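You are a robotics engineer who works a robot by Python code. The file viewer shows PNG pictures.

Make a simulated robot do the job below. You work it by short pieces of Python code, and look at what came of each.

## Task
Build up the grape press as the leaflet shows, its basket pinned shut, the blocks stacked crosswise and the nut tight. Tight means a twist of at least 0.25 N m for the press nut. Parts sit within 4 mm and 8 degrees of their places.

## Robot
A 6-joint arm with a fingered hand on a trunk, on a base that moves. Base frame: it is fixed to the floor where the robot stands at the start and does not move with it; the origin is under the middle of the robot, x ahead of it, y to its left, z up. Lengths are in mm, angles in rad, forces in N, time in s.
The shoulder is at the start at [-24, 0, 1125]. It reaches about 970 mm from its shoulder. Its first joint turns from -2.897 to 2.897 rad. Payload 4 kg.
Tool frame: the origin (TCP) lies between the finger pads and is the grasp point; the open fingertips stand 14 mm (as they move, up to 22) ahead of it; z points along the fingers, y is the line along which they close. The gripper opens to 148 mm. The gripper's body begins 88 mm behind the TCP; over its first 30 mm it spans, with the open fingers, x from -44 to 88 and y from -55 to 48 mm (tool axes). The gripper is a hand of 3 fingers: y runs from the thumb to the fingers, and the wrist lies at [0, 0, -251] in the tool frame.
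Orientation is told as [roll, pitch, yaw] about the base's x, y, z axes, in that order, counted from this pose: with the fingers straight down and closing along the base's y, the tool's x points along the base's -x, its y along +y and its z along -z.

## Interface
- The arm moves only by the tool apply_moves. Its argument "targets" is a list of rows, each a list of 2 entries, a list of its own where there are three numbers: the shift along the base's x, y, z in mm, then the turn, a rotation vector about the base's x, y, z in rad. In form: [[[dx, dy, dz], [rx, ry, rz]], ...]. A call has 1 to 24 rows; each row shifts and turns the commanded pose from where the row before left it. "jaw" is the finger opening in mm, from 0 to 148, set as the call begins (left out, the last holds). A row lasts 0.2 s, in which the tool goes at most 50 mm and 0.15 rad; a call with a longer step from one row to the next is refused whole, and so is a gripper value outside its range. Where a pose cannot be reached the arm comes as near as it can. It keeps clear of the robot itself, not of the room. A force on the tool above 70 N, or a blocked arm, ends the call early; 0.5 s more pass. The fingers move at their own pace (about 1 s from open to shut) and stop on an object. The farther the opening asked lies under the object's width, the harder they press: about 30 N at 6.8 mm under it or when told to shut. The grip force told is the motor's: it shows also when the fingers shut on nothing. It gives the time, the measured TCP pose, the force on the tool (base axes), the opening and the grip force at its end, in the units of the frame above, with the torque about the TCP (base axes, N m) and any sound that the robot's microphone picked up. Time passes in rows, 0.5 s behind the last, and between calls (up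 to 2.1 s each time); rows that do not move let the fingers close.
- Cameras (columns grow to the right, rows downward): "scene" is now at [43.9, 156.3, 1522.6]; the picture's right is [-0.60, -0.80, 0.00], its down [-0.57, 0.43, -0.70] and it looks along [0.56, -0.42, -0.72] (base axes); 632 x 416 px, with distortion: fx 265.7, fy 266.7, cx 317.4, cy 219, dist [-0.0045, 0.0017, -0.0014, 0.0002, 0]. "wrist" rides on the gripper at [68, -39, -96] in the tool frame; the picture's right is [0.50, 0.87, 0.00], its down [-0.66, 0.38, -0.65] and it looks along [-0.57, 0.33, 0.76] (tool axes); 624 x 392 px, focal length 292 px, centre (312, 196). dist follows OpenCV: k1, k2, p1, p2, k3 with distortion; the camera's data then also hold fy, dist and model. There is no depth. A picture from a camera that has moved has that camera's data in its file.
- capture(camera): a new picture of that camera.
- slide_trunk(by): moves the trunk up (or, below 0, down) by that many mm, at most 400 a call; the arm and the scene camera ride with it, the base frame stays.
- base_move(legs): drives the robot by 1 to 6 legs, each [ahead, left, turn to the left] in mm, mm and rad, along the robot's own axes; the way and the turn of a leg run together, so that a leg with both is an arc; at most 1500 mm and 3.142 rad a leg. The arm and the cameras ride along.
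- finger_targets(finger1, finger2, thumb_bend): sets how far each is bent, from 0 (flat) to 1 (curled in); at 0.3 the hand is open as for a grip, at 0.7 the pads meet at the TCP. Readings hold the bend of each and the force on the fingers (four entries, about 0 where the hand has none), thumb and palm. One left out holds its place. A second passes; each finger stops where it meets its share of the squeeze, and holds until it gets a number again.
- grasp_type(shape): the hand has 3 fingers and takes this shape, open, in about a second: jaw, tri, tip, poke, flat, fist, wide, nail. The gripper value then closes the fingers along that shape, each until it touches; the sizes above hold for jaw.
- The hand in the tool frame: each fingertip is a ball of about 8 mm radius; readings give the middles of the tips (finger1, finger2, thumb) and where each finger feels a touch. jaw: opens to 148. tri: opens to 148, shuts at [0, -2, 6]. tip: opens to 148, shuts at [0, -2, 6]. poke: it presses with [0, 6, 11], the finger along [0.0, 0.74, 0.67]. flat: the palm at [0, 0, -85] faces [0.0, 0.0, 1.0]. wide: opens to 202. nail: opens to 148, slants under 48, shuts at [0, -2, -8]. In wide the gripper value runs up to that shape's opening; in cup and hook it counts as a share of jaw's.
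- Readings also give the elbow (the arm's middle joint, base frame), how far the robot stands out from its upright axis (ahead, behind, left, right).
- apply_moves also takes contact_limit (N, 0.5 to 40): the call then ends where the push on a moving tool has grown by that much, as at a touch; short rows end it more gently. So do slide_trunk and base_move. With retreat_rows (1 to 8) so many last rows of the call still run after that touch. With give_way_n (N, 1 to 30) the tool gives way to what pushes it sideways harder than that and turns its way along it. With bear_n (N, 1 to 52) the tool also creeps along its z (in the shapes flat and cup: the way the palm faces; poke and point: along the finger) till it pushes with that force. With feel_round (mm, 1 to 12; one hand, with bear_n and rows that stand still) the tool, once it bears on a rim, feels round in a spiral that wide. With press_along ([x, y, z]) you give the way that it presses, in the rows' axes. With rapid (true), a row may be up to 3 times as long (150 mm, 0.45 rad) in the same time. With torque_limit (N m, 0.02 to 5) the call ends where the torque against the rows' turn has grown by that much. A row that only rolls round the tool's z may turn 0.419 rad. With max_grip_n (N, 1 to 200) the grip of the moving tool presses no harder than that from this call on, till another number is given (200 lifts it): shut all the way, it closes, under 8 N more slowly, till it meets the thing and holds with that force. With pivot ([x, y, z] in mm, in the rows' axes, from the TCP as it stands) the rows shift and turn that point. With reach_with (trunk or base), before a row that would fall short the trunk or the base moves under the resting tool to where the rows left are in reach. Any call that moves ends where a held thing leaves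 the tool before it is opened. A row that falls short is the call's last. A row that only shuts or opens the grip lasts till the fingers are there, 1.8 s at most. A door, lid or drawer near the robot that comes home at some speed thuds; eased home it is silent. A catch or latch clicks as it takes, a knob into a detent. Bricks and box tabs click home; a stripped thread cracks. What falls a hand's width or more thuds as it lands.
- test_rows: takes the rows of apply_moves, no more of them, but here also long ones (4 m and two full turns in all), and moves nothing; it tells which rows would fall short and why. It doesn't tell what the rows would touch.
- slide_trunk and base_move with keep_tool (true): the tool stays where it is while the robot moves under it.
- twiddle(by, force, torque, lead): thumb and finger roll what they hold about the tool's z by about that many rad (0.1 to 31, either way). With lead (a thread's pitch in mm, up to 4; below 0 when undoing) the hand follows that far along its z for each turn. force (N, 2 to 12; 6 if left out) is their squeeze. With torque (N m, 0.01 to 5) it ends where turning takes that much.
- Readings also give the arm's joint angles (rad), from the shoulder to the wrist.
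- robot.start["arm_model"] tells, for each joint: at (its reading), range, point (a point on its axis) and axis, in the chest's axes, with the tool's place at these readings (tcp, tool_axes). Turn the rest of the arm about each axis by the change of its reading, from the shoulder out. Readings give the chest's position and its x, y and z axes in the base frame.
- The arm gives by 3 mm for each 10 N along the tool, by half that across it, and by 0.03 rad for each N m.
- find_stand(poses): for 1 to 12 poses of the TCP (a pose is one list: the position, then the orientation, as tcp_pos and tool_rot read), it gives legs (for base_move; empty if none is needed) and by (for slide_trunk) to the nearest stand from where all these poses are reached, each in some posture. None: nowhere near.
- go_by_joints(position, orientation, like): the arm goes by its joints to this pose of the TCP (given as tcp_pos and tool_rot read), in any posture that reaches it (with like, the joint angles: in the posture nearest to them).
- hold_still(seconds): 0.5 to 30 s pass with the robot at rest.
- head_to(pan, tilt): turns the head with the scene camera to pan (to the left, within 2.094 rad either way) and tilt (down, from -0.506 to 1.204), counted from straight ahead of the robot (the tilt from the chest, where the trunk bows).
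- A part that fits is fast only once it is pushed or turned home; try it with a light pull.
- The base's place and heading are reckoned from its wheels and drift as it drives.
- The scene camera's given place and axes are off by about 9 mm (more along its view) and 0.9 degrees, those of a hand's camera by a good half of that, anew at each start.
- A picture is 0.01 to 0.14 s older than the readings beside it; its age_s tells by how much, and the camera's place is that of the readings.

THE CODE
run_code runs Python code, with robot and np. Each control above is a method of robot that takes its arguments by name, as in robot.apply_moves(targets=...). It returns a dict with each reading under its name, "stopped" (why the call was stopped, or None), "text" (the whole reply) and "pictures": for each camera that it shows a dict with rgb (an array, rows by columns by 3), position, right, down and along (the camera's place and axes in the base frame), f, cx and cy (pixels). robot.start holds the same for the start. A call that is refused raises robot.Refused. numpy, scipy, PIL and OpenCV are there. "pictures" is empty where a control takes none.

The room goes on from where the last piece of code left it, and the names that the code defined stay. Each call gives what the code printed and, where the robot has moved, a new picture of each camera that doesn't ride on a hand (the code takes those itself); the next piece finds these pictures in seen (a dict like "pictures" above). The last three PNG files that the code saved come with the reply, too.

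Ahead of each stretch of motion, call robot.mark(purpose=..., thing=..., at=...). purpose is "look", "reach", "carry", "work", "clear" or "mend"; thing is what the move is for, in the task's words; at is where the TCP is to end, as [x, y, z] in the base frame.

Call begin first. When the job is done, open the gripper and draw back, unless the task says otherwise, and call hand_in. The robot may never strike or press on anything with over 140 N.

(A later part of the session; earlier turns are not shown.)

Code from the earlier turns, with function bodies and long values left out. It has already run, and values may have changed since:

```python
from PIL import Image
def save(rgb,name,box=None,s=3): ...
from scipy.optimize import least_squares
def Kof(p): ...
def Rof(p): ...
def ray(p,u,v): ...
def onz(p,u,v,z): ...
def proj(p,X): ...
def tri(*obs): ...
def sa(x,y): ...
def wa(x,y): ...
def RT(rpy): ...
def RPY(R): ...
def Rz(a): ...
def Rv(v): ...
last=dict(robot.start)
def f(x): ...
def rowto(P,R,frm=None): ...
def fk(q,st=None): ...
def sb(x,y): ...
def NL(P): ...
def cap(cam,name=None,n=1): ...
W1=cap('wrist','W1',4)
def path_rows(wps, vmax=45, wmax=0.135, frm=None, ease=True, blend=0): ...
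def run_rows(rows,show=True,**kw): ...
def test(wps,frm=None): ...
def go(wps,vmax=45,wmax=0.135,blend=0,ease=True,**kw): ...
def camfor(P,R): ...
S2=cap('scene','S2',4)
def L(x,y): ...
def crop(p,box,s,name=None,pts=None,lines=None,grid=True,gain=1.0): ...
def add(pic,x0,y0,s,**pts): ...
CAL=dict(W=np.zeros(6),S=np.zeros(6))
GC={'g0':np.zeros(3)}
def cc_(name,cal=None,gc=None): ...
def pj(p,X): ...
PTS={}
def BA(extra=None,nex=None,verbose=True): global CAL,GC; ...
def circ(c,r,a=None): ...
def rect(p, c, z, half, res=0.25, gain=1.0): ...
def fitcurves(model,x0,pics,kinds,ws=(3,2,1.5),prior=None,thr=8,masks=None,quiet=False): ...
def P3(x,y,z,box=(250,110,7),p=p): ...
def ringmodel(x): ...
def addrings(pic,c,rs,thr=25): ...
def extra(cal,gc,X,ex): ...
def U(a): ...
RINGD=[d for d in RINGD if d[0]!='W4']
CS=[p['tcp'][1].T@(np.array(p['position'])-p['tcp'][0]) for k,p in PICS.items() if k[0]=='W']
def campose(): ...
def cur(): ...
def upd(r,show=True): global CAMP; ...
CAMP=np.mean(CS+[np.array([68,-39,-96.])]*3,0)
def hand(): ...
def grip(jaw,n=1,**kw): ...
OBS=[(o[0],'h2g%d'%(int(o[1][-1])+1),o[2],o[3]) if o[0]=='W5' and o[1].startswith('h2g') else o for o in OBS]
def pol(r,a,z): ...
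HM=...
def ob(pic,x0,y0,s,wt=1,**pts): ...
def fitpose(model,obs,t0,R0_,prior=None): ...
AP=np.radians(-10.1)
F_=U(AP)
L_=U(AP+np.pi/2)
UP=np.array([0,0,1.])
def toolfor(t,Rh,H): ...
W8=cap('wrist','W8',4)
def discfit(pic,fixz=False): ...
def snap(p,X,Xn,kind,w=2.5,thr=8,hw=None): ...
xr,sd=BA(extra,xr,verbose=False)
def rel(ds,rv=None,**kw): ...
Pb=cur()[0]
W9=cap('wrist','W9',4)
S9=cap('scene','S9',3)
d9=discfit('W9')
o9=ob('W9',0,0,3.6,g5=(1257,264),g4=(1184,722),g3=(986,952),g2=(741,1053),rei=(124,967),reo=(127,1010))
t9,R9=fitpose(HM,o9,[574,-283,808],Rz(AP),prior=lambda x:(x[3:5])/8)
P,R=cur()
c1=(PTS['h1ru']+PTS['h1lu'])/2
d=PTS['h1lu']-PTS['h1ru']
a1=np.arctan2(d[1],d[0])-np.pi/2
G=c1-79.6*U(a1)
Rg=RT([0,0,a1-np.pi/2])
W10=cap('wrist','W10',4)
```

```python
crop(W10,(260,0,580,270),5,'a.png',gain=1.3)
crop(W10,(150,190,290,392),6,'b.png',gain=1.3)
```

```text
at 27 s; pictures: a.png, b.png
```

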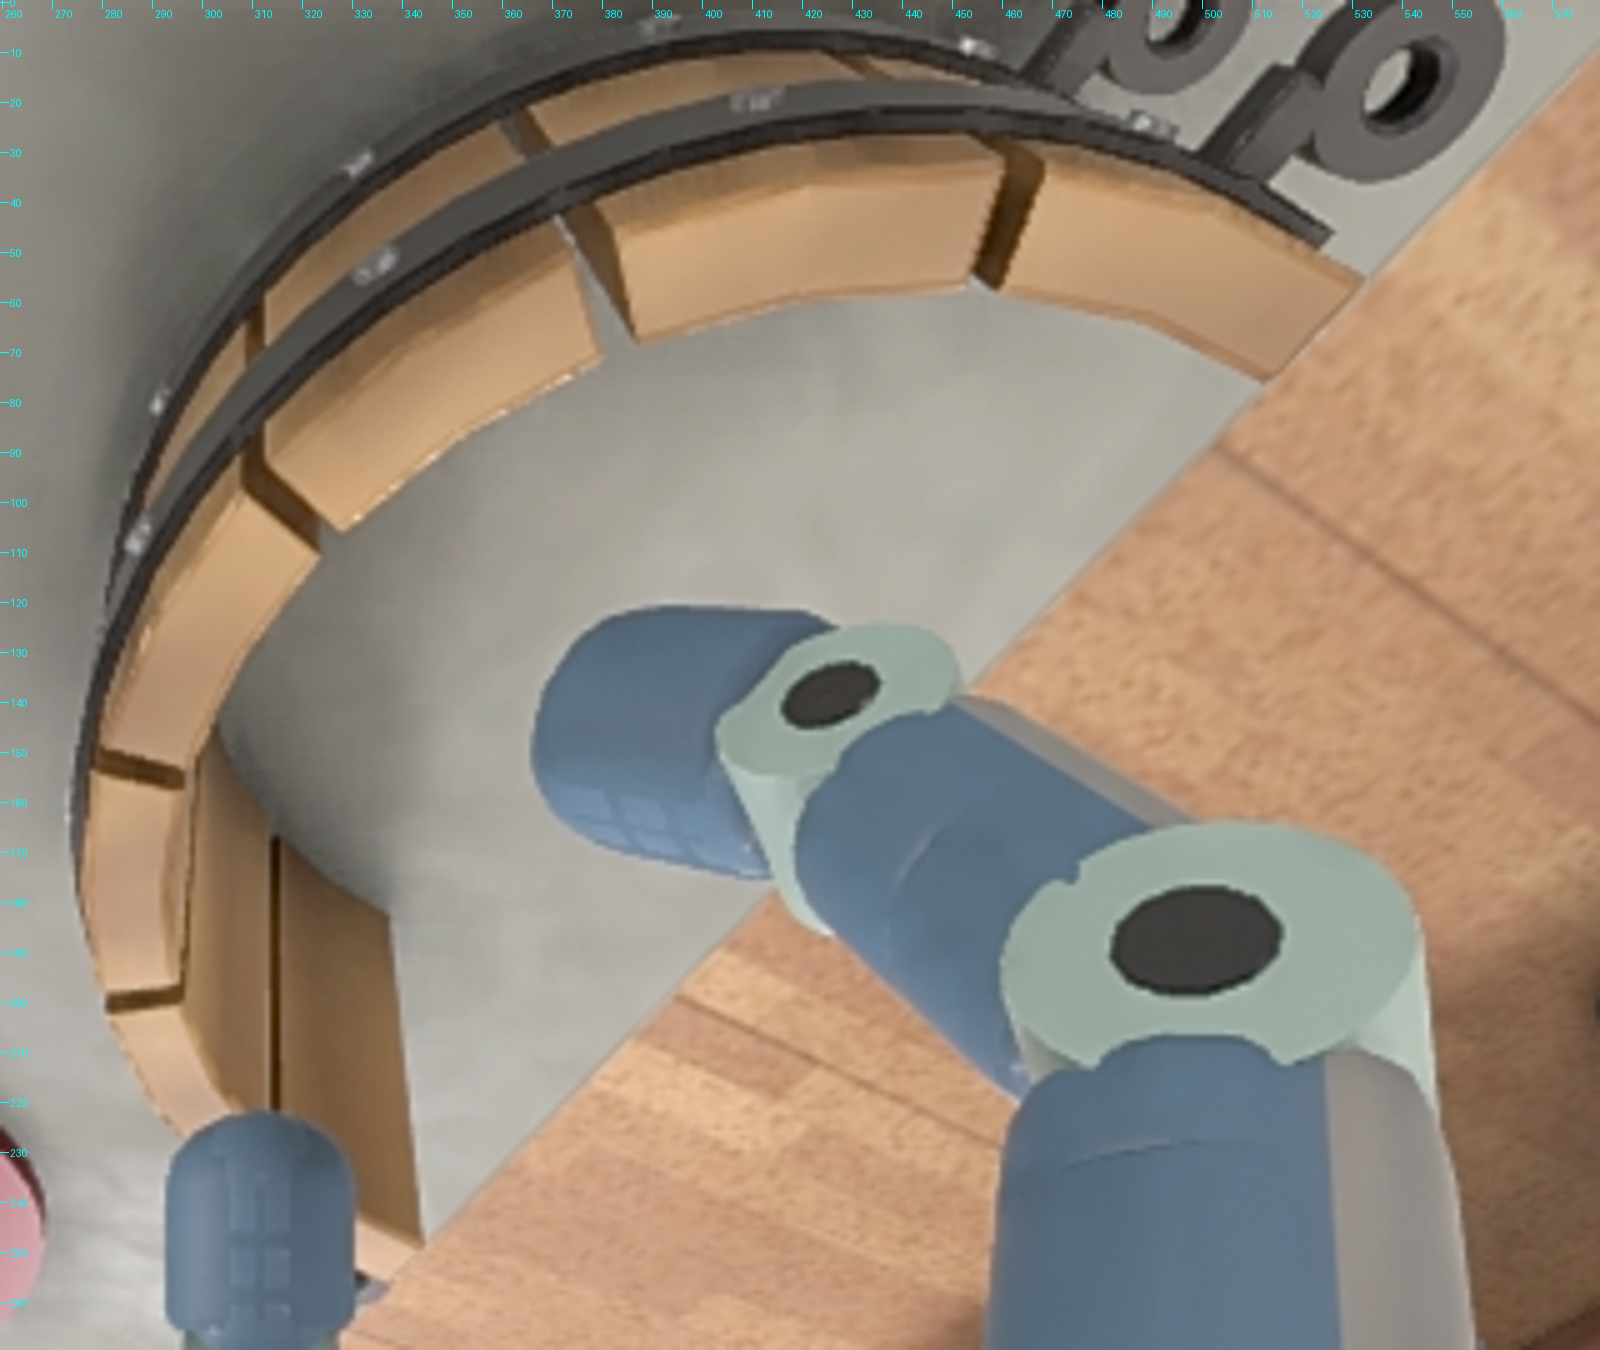

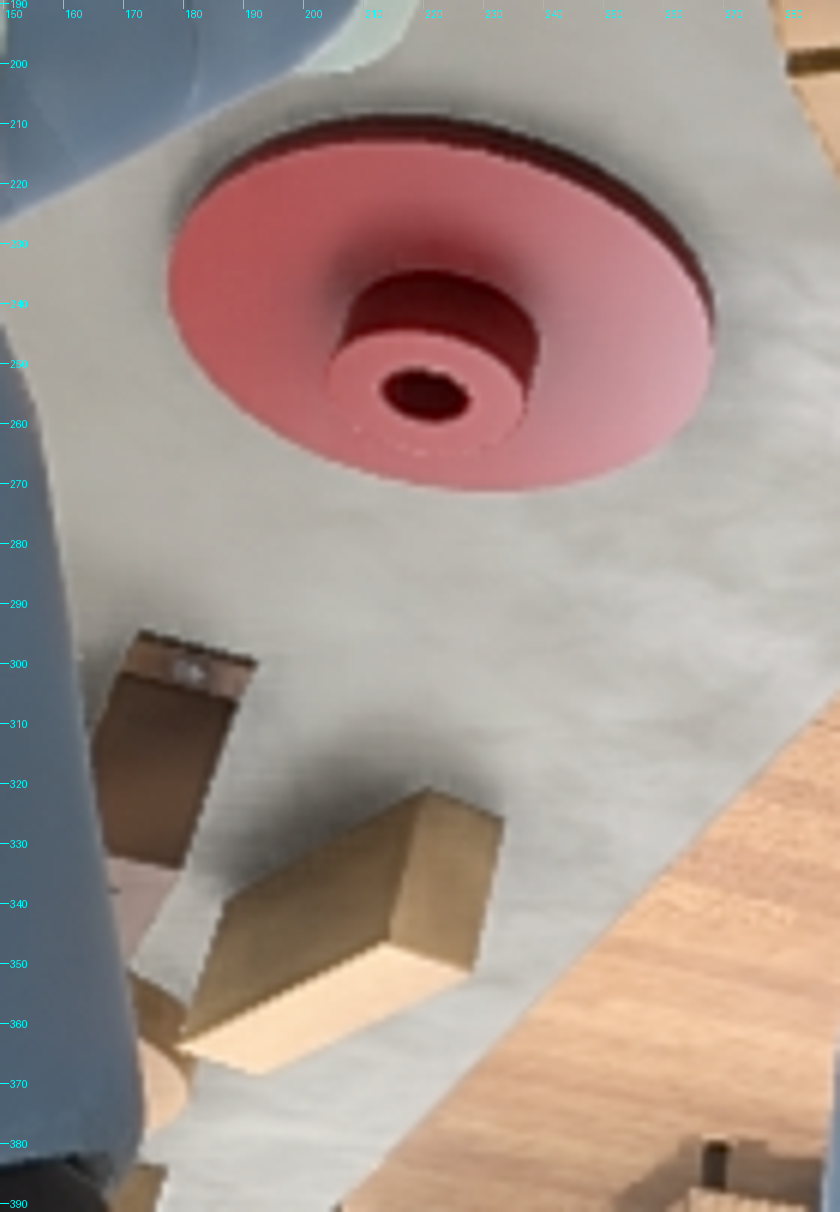

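```python
add('W10',260,0,5,h1lu=(1403,89),u4=(137,538),u5=(374,266),u6=(756,100),l4=(160,402),l5=(358,164))
add('W10',150,190,6,plate=(425,395),b3a=(388,940),b3b=(473,973),b3c=(178,1047),b3d=(258,1075),b3a0=(430,788),b3b0=(504,819),screw=(191,671),ht2=(185,868))
add('W4',130,210,7,b3a=(683,978),b3b=(754,1008),b3c=(405,1066),b3d=(480,1098),b3a0=(712,817),b3b0=(782,851),screw=(526,681),ht1=(391,858),ht2=(511,893),p1h=(417,906),p1c=(373,1018),p1t=(307,1201),p2h=(335,974))
add('W8',0,0,3.6,screw=(1333,964),ht1=(1296,1081),ht2=(1370,1111),p1h=(1293,1126),p1c=(1296,1203),p1t=(1304,1338))
add('W9',0,0,3.6,screw=(1344,1001),ht1=(1304,1130),ht2=(1384,1160),p1h=(1301,1172),p1c=(1305,1254))
add('S2',310,140,6,screw=(107,521),p1t=(154,378))
p=cc_('W9')
for j in range(4): RINGD.append(('W9',j,snap(p,circ(d9,xr[3]+xr[4]*j),None,'dark',1.8,25)))
PERT={}
_cc=cc_
def cc_(name,cal=None,gc=None,pert=None):
    q=_cc(name,cal,gc);pert=PERT if pert is None else pert
    if isinstance(name,str) and name in pert:
        e=pert[name];G=Rv(e[3:]/1000);q['position']=q['position']+e[:3]
        for k in ['right','down','along']: q[k]=G@q[k]
    return q
def BA2(nex,show=()):
    global CAL,GC,PERT
    names=[k for k in dict.fromkeys(o[1] for o in OBS) if sum(o[1]==k for o in OBS)>=2]
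    for k in names:
        if k not in PTS: PTS[k]=tri(*[(cc_(o[0]),o[2],o[3]) for o in OBS if o[1]==k])[0]
    gs=list(GC);pics=list(dict.fromkeys([o[0] for o in OBS]+[d[0] for d in RINGD]));wp=[p for p in pics if p[0]=='W']
    idx={p:np.array([(names.index(o[1]),o[2],o[3]) for o in OBS if o[0]==p and o[1] in names]) for p in pics}
    x0=np.r_[CAL['W'],CAL['S'],np.ravel([GC[g] for g in gs]),np.ravel([PERT.get(p,np.zeros(6)) for p in wp]),np.ravel([PTS[k] for k in names]),nex]
    o1=12+3*len(gs);o2=o1+6*len(wp);o3=o2+3*len(names)
    def un(x): return dict(W=x[:6],S=x[6:12]),{g:x[12+3*i:15+3*i] for i,g in enumerate(gs)},{p:x[o1+6*i:o1+6*i+6] for i,p in enumerate(wp)},x[o2:o3].reshape(-1,3),x[o3:]
    def f(x):
        cal,gc,pe,Xa,ex=un(x);res=[];ps={p:cc_(p,cal,gc,pe) for p in pics};X=dict(zip(names,Xa))
        for p in pics:
            a=idx[p]
            if len(a): res.append((pj(ps[p],Xa[a[:,0].astype(int)])-a[:,1:]).ravel()/0.35)
        res+=[cal['W'][:3]/6,cal['W'][3:]/3.5,cal['S'][:3]/10,cal['S'][3:]/7]+[gc[g]/10 for g in gs]+[pe[p]/[.6,.6,.6,1.5,1.5,1.5] for p in wp]
        cs=ringmodel(ex)
        for pic,j,o in RINGD:
            if len(o): res.append(((pj(ps[pic],cs[j][o[:,0].astype(int)])-o[:,1:3])*o[:,3:5]).sum(1)/0.9)
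        res.append((X['sptop'][:2]-ex[:2])/0.3)
        for a,b in [('h2ru','h2rl'),('h2lu','h2ll'),('h1ru','h1rl'),('h1lu','h1ll'),('u3','l3'),('u4','l4'),('b3a','b3a0'),('b3b','b3b0'),('p1h','p1c')]: res.append((X[a]-X[b])[:2]/0.3)
        res.append(np.array([X[a][2]-X[b][2] for a,b in [('h2ru','h1lu'),('h2lu','h1ru'),('b1a','b2a'),('b1b','b2b'),('b3a','b2a'),('boltL','boltR'),('LBL','LBR'),('b3a0','h2eb'),('b3b0','h2eb'),('b3c','b3a'),('b3d','b3b')]])/0.5)
        return np.concatenate(res)
    s=least_squares(f,x0,loss='soft_l1',f_scale=2,max_nfev=25)
    CAL,GC,PERT,X,ex=un(s.x);PTS.update(dict(zip(names,X)))
    sd=np.sqrt(np.diag(np.linalg.inv(s.jac.T@s.jac)))
    print('W',CAL['W'],'+-',sd[:6],'S',CAL['S'],'+-',sd[6:12],GC,'ring',ex,sd[o3:])
    for p in pics:
        a=idx[p]
        if not len(a): print(p,PERT.get(p));continue
        e=pj(cc_(p),X[a[:,0].astype(int)])-a[:,1:];en=np.linalg.norm(e,axis=1)
        print(p,'rms %.2f'%np.sqrt((e**2).mean()),PERT.get(p),[(names[int(i)],round(float(v),1)) for i,v in zip(a[:,0],en) if v>1.0])
    for k in show: print(k,PTS[k],end=' | ')
    return ex
xr=BA2(xr,['sptop','h1ru','h1lu','h2eb','h2g3','h2ei','h2ru','b3a0','b3a','b3b','b3c','b3d','p1h','p1c','p1t','ht1','plate','nut','u4'])
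```

```text
W [-6.2  2.2  1.2  0.4 -2.7 -4. ] +- [1.1 1.3 1.3 0.7 1.7 1.7] S [-23.   -1.9 -19.3   2.6  -1.4  15.3] +- [1.6 1.7 1.3 1.5 2.  2. ] {'g0': array([ 2.2, -1.5,  6.7])} ring [ 573.3 -284.4  815.1   23.5   14. ] [0.5 0.5 2.3 0.  0. ]
S2 rms 0.33 None [('b1d', 1.1)]
W1 rms 0.34 [ 0.1 -0.   0.1 -0.3 -0.1 -0.2] [('u5', 1.6)]
W2 rms 0.22 [ 0.  -0.   0.4 -0.2 -0.1 -0. ] []
W3 rms 0.19 [-0.5  0.5 -0.1  1.1 -0.5 -0.4] []
W0 rms 0.30 [ 0.2 -0.3  0.2  0.5  0.3 -0.5] []
S0 rms 0.19 None []
W4 rms 0.31 [ 0.6 -0.7 -0.1  1.6 -1.4  0.1] [('u3', 1.0)]
W5 rms 0.17 [ 0.3  0.2  0.1 -1.  -0.1  0.1] []
W7 rms 0.24 [-0.2 -0.4 -0.4 -0.3  0.9 -0.6] []
W10 rms 0.24 [-0.4  0.1 -0.  -0.7  0.9  1.4] []
W8 rms 0.22 [-0.   0.7 -0.5  1.6  0.5 -0.3] []
W9 rms 0.27 [-0.  -0.1  0.3 -0.4  0.9  0.5] []
sptop [ 573.3 -284.5  968.7] | h1ru [ 946.8 -205.9  834.6] | h1lu [985.4   7.  827.2] | h2eb [691.  -99.  758.6] | h2g3 [779.5 -41.2 848.6] | h2ei [ 690.6 -100.   847.6] | h2ru [ 687.4 -127.1  826.9] | b3a0 [ 872.  -530.2  758.7] | b3a [ 872.  -530.2  802. ] | b3b [ 896.2 -541.8  802.3] | b3c [ 820.5 -627.   802.2] | b3d [ 845.2 -640.5  802.6] | p1h [ 797.6 -503.8  809.4] | p1c [ 796.9 -503.9  834.6] | p1t [ 794.3 -501.3  873.9] | ht1 [ 786.8 -479.8  809.8] | plate [ 849.1 -311.3  782.8] | nut [511.9 -36.6 784.7] | u4 [872.7 -82.4 829.1] |
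at 27 s; pictures: none, as the robot has not moved
```

```python
ZT=758.7;C=np.array([xr[0],xr[1],0.]);ZD=xr[2];ZF=ZT+50
CS.append(CAMP)
c1=(PTS['h1ru']+PTS['h1lu'])/2;d=PTS['h1lu']-PTS['h1ru'];a1=np.arctan2(d[1],d[0])-np.pi/2
G=c1-79.8*U(a1);G[2]=822;print(c1,np.degrees(a1),G)
Rg=RT([0,0,a1-np.pi/2])
go([(G,Rg)],vmax=30)
grip(0)
W11=cap('wrist','W11',3)
P,R=cur()
robot.mark(purpose='carry',thing='second basket half',at=(C-80*F_+872*UP).tolist())
go([(P+[-10,0,85],R)],vmax=30);hand()
W12=cap('wrist','W12',3);S12=cap('scene','S12',3)
crop(W11,(150,0,624,392),3,'a.png',gain=1.3);crop(W12,(150,0,624,392),3,'b.png',gain=1.3);crop(S12,(140,190,270,300),8,'c.png',gain=1.3)
```

```text
[966.1 -99.5 830.9] -10.292403014663025 [887.6 -85.2 822. ]
t 28.9 stop None | pos [885.6, -87.1, 821.0] rot [0.0, -0.003, -1.747] F [0.7, 1.2, -0.3] M [-0.01, -0.01, 0.06] gap 56.0 ff 0.0 q [-0.319, 1.101, 0.0, 0.88, -0.052, 1.037, 0.356]
    ['touch: [-, [-53.7, 22.7, -28.5], -]', "joints allow a turn about the tool's z of: [2.618, -3.316]"]
t 30.8 stop None | pos [885.9, -87.0, 820.9] rot [0.001, 0.0, -1.747] F [1.6, 0.8, 0.0] M [-0.02, -0.02, -0.01] gap 14.2 ff 20.4 q [-0.319, 1.101, 0.0, 0.878, -0.051, 1.035, 0.356]
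    ['mean force: [0.59, 0.01, 0.27]', 'touch: [[8.5, 1.7, 6.8], -, [0.2, -10.6, 5.3]]', "joints allow a turn about the tool's z of: [2.618, -3.316]"]
tips [[9.4, 7.2, 7.0], [-14.1, 8.3, 5.2], [-0.1, -18.7, 6.8]] forces [2.4, 0.3, 0.1, 0.1, 1.5, 0.0] bend [0.68, 0.66, 0.65]
t 32.2 stop None | pos [874.1, -84.4, 905.9] rot [-0.001, 0.0, -1.747] F [-0.1, 0.1, -3.8] M [0.02, 0.07, -0.02] gap 13.6 ff 30.2 q [-0.326, 0.935, 0.0, 0.965, -0.049, 1.119, 0.36]
    ['touch: [-, -, [-0.2, -10.9, 5.4]]', "joints allow a turn about the tool's z of: [2.618, -3.316]"]
tips [[4.6, 6.7, 4.5], [-5.7, 7.1, 3.2], [-0.7, -15.4, 5.1]] forces [0.0, 0.0, 0.1, 0.1, 28.7, 0.0] bend [0.71, 0.71, 0.65]
at 32 s; pictures: scene, a.png, b.png, c.png
```

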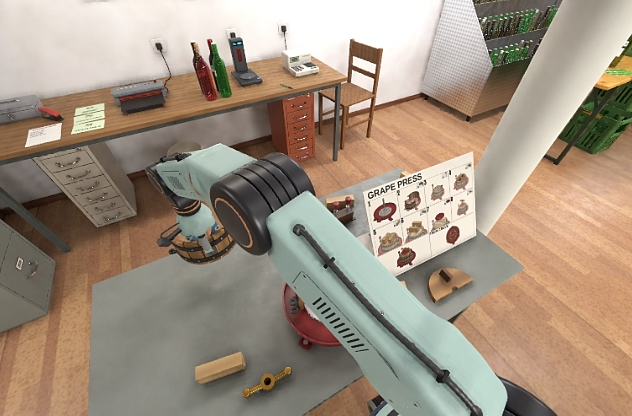

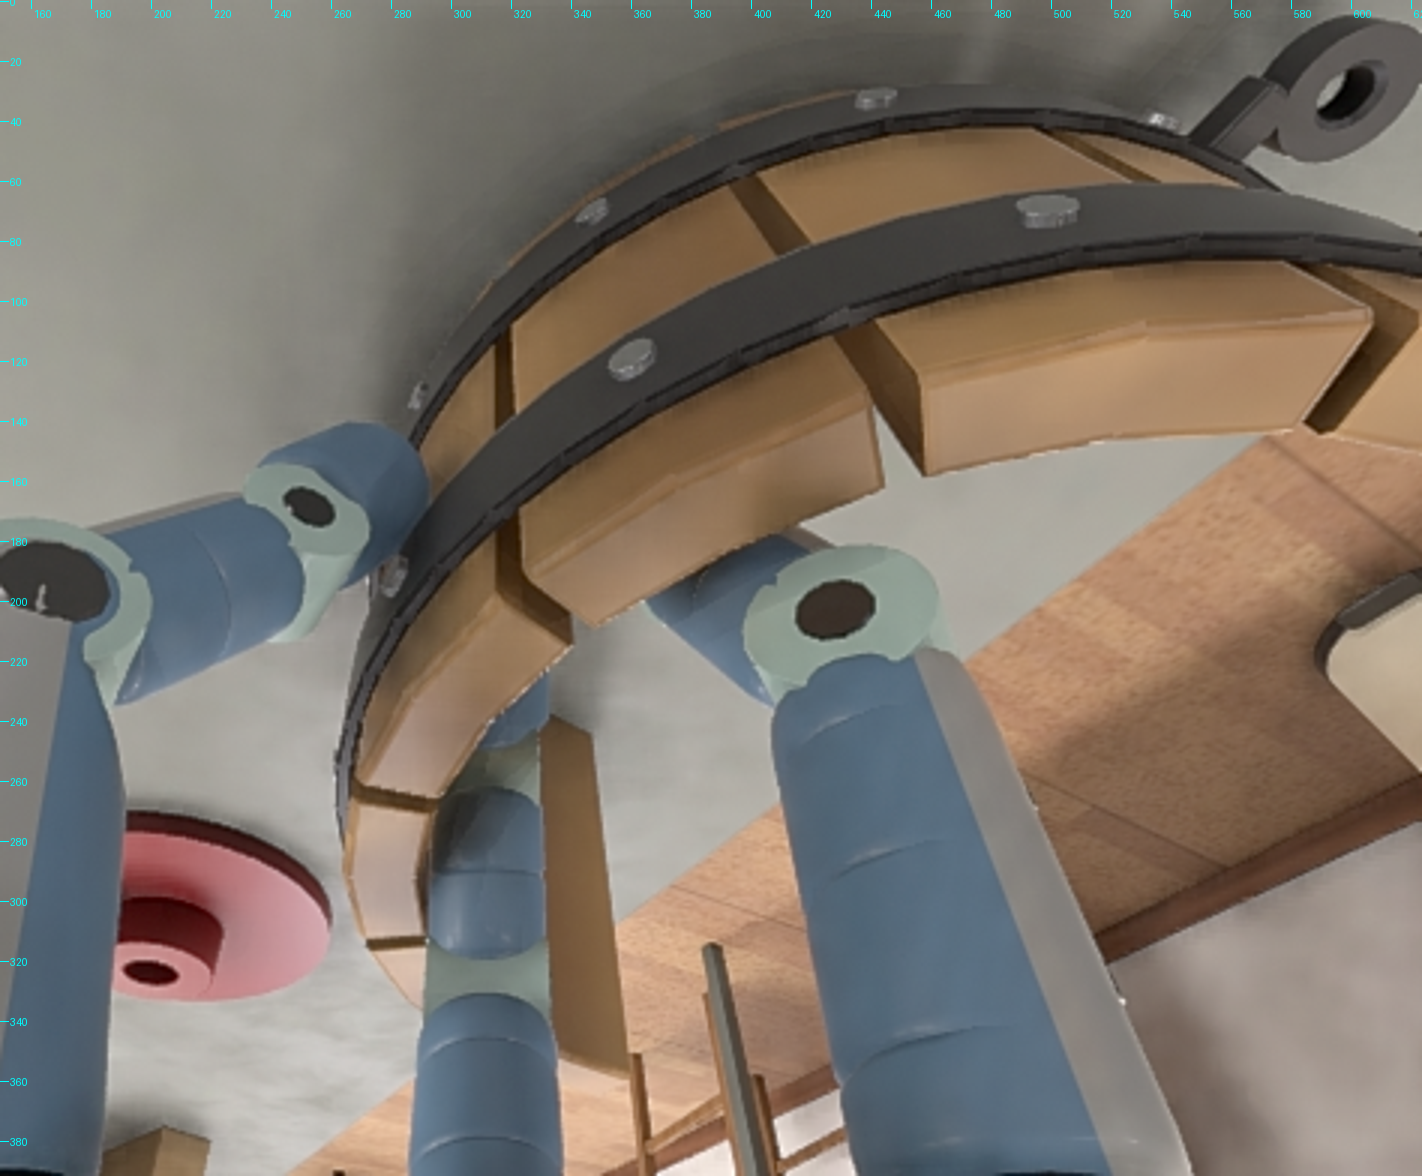

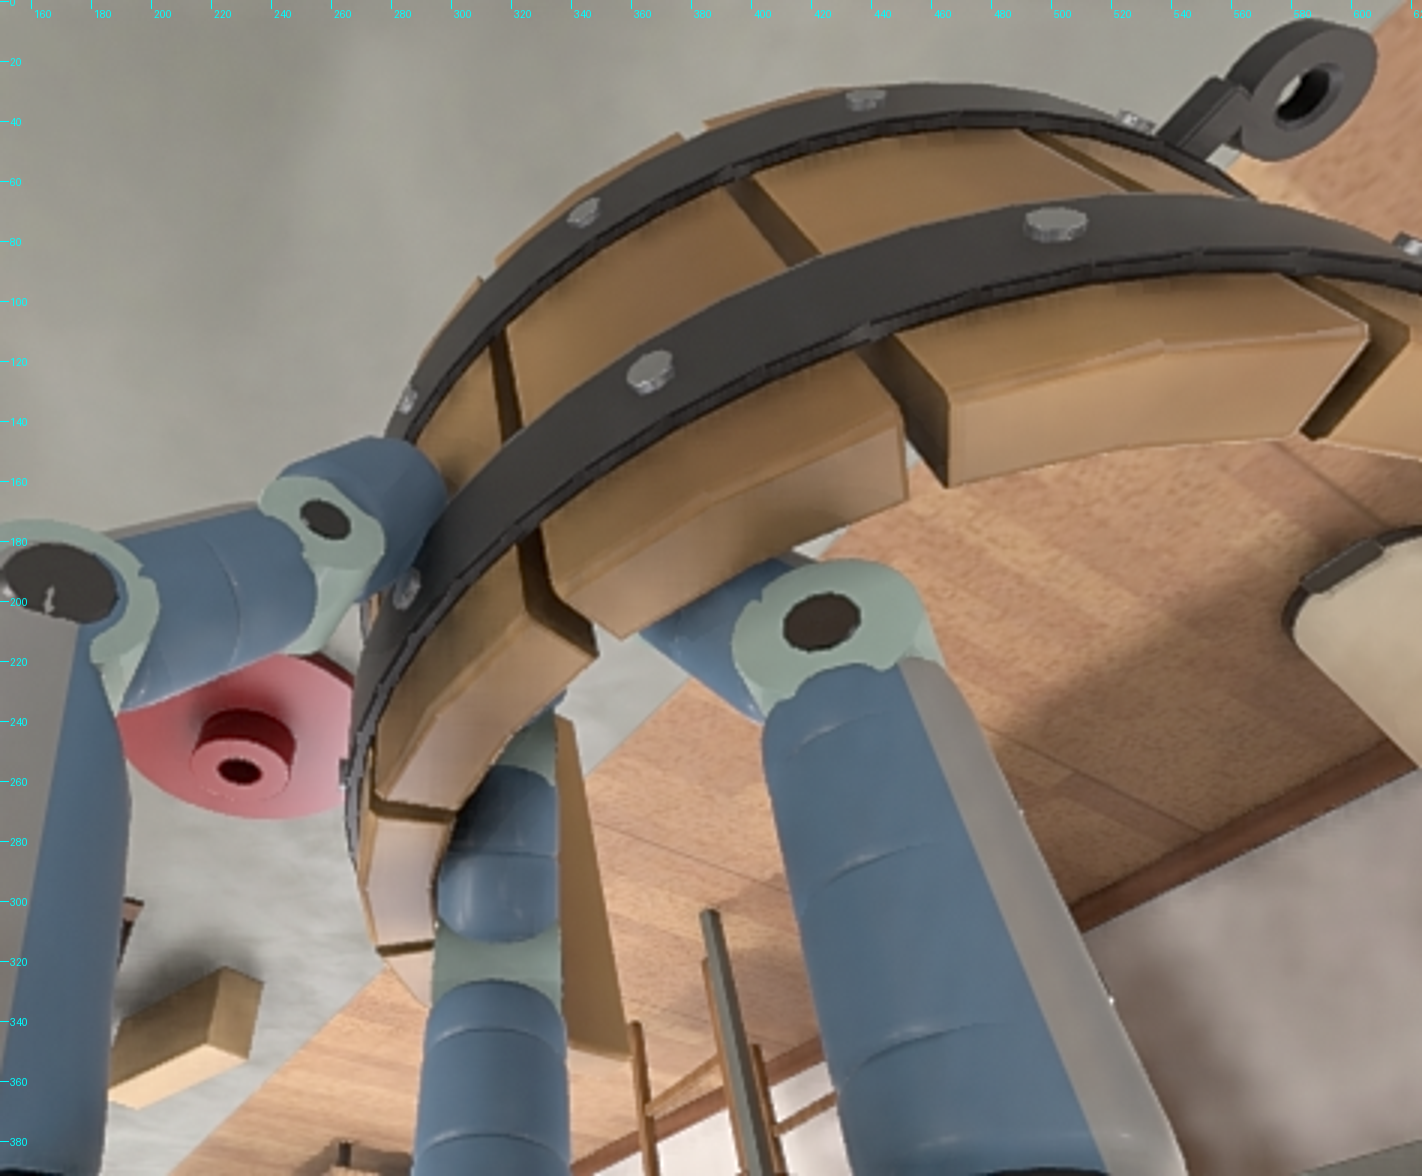

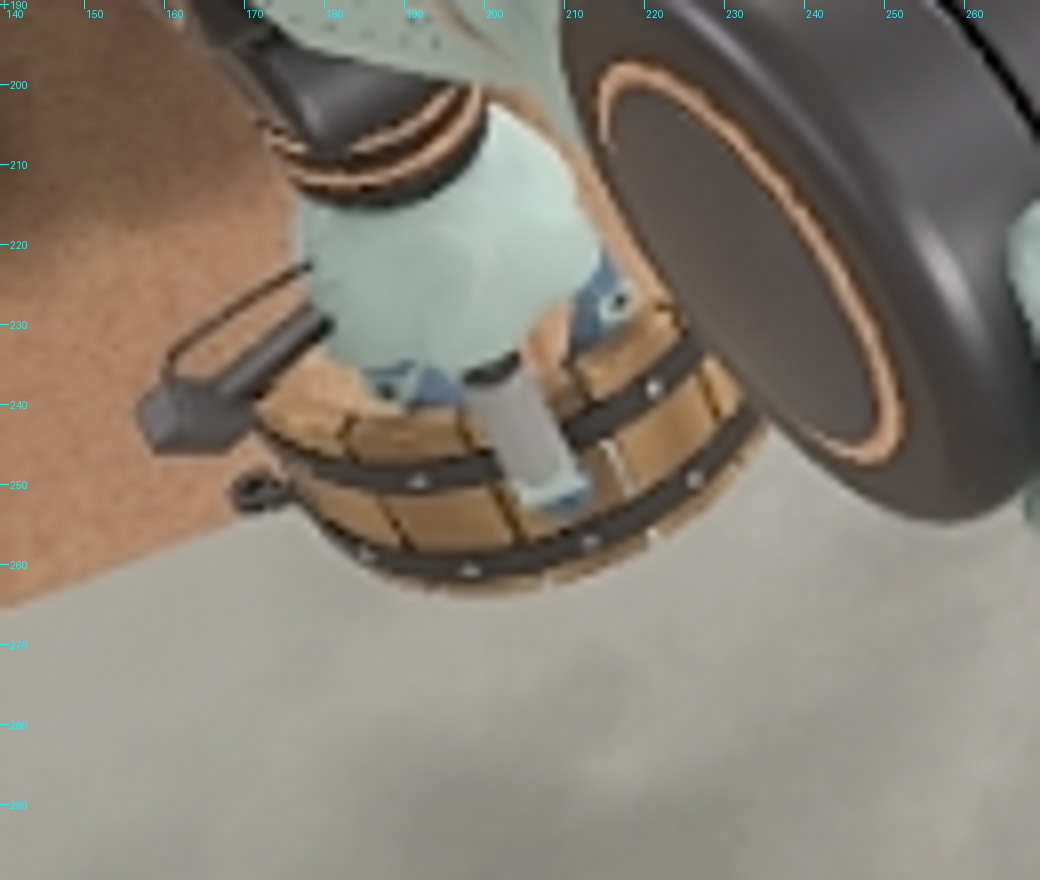

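```python
for k in ['u2','u3','u4','u5','u6','l3','l4','l5']:
    v=Rz(-(a1+np.pi))@(PTS[k]-[c1[0],c1[1],ZT]);print(k,round(np.hypot(*v[:2]),1),round(np.degrees(np.arctan2(v[1],v[0])),1),round(v[2],1),end=' | ')
print()
for i in range(1,8):
    HM['u%d'%i]=pol(95,25.6*(4-i),70.4);HM['l%d'%i]=pol(95,25.6*(4-i),20.4)
for i,a in enumerate([-63.8,-38.3,-12.7,12.7,38.3,63.8]): HM['i%d'%(i+1)]=pol(80.8,a,89.8)
o11=ob('W11',150,0,3,u4=(393,578),u5=(632,359),u6=(1048,211),l4=(417,396),l5=(592,211),l6=(876,98),l7=(1162,122),rl=(1352,94),i1=(1312,431),i2=(905,482),i3=(584,638),lei=(630,1079),leb=(591,735))
t11,R11=fitpose(HM,o11,[966,-99,ZT],Rz(a1+np.pi))
o12=ob('W12',150,0,3,u4=(405,588),u5=(651,372),u6=(1056,224),l4=(406,399),l5=(584,212),l6=(865,98),l7=(1135,121),rl=(1309,93),i1=(1306,437),i2=(927,493),i3=(610,648),lei=(630,1060),leb=(571,718))
t12,R12=fitpose(HM,o12,[956,-99,ZT+85],Rz(a1+np.pi))
P,R=cur();Hin=(R.T@(t12-P),R.T@R12);print(Hin[0])
```

```text
u2 95.3 51.4 71.4 | u3 94.8 25.8 70.6 | u4 95.0 -0.1 70.4 | u5 95.2 -25.8 70.7 | u6 95.2 -51.5 70.2 | l3 94.9 25.8 20.6 | l4 94.9 -0.0 20.1 | l5 94.6 -25.9 19.7 | 
pose [965.1 -98.6 759. ] rpy deg [0.11, 0.06, 170.08] res [('u4', 0.5), ('u5', 0.5), ('u6', 0.1), ('l4', 0.3), ('l5', 0.8), ('l6', 0.3), ('l7', 1.4), ('rl', 0.7), ('i1', 0.5), ('i2', 0.3), ('i3', 0.8), ('lei', 0.8), ('leb', 0.6)]
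pose [950.9 -98.5 838.2] rpy deg [0.57, -4.26, 169.3] res [('u4', 0.5), ('u5', 0.1), ('u6', 0.1), ('l4', 0.8), ('l5', 0.4), ('l6', 0.4), ('l7', 1.2), ('rl', 0.8), ('i1', 0.6), ('i2', 0.3), ('i3', 1.0), ('lei', 0.5), ('leb', 1.3)]
[-0.  76.  67.4]
at 32 s; pictures: none, as the robot has not moved
```

```python
Rh=Rz(AP+np.pi)
wps=[toolfor(C+120*F_+258*L_+842*UP,Rh,Hin),toolfor(C-48*F_+250*L_+842*UP,Rh,Hin),toolfor(C-46*F_+0*L_+840*UP,Rh,Hin),toolfor(C-26*F_+0*L_+832*UP,Rh,Hin),toolfor(C-25*F_+(ZF+8)*UP,Rh,Hin)]
print(test(wps))
go(wps,vmax=40,blend=9);hand()
W13=cap('wrist','W13',4);S13=cap('scene','S13',3);crop(W13,(150,0,624,392),3,'a.png',gain=1.3);crop(S13,(270,240,400,370),8,'b.png',gain=1.3)
```

```text
would fall short: row 3, 4, 5 (row 3: joint 3 at its end (1 is at the shoulder); short by 196.0 mm and 0.0 rad; the last pose is in reach with the trunk moved by -100.0 mm; with reach_with the robot looks for a place from which the rows are in reach)
NOT MOVED: would fall short: row 3, 4, 5 (row 3: joint 3 at its end (1 is at the shoulder); short by 196.0 mm and 0.0 rad; the last pose is in reach with the trunk moved by -100.0 mm; with reach_with the robot looks for a place from which the rows are in reach)
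tips [[4.6, 6.7, 4.5], [-5.7, 7.1, 3.2], [-0.7, -15.4, 5.1]] forces [0.0, 0.0, 0.1, 0.1, 28.7, 0.0] bend [0.71, 0.71, 0.65]
at 32 s; pictures: scene, a.png, b.png
```

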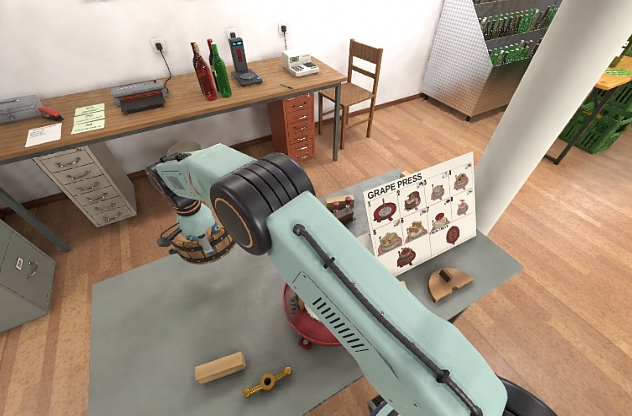

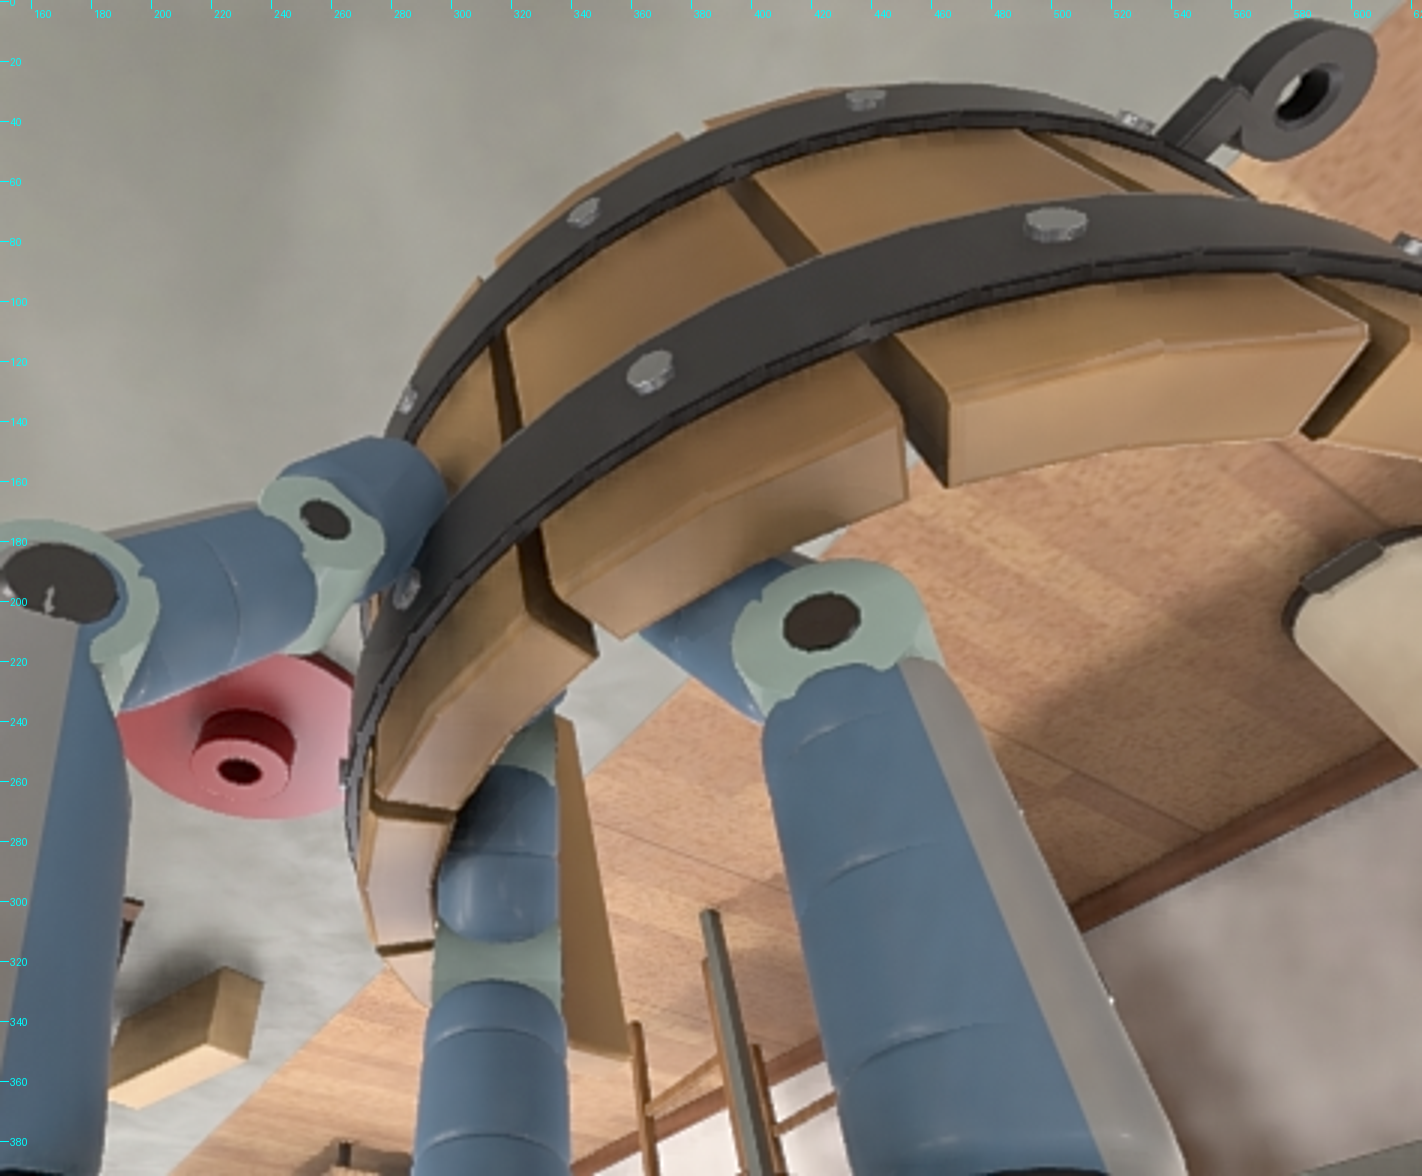

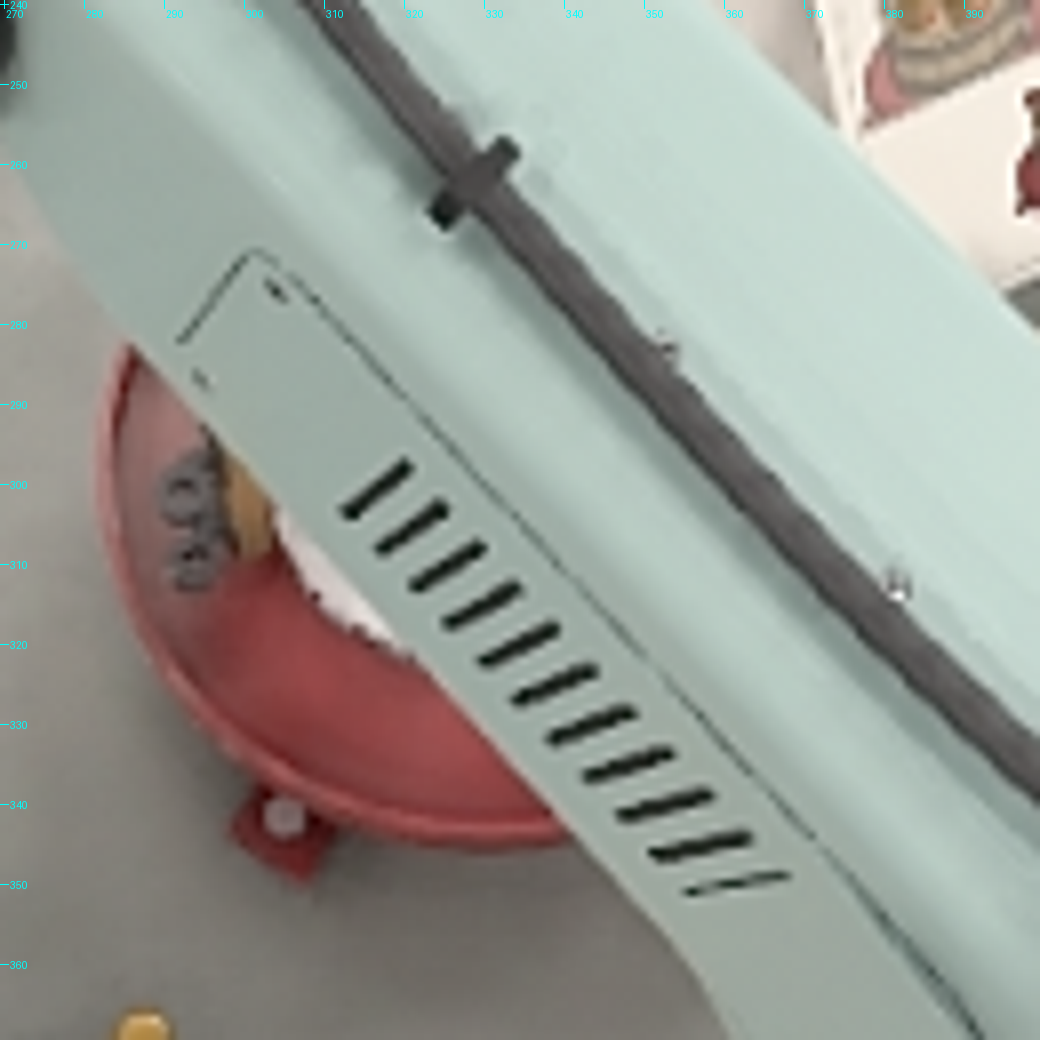

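```python
print(last['stands out'],last['trunk travel left (down, up)'])
crop(S2,(350,300,530,416),7,'a.png',gain=1.4)
crop(W1,(400,0,624,90),6,'b.png',gain=1.4)
a=crop(W8,(200,300,400,392),7,gain=1.3);b=crop(W9,(200,300,400,392),7,gain=1.3)
Image.fromarray(np.vstack([np.array(a),np.array(b)])).save('c.png')
```

```text
[666.0, 278.0, 358.0, 260.0] [-275.0, 42.0]
at 32 s; pictures: a.png, b.png, c.png
```

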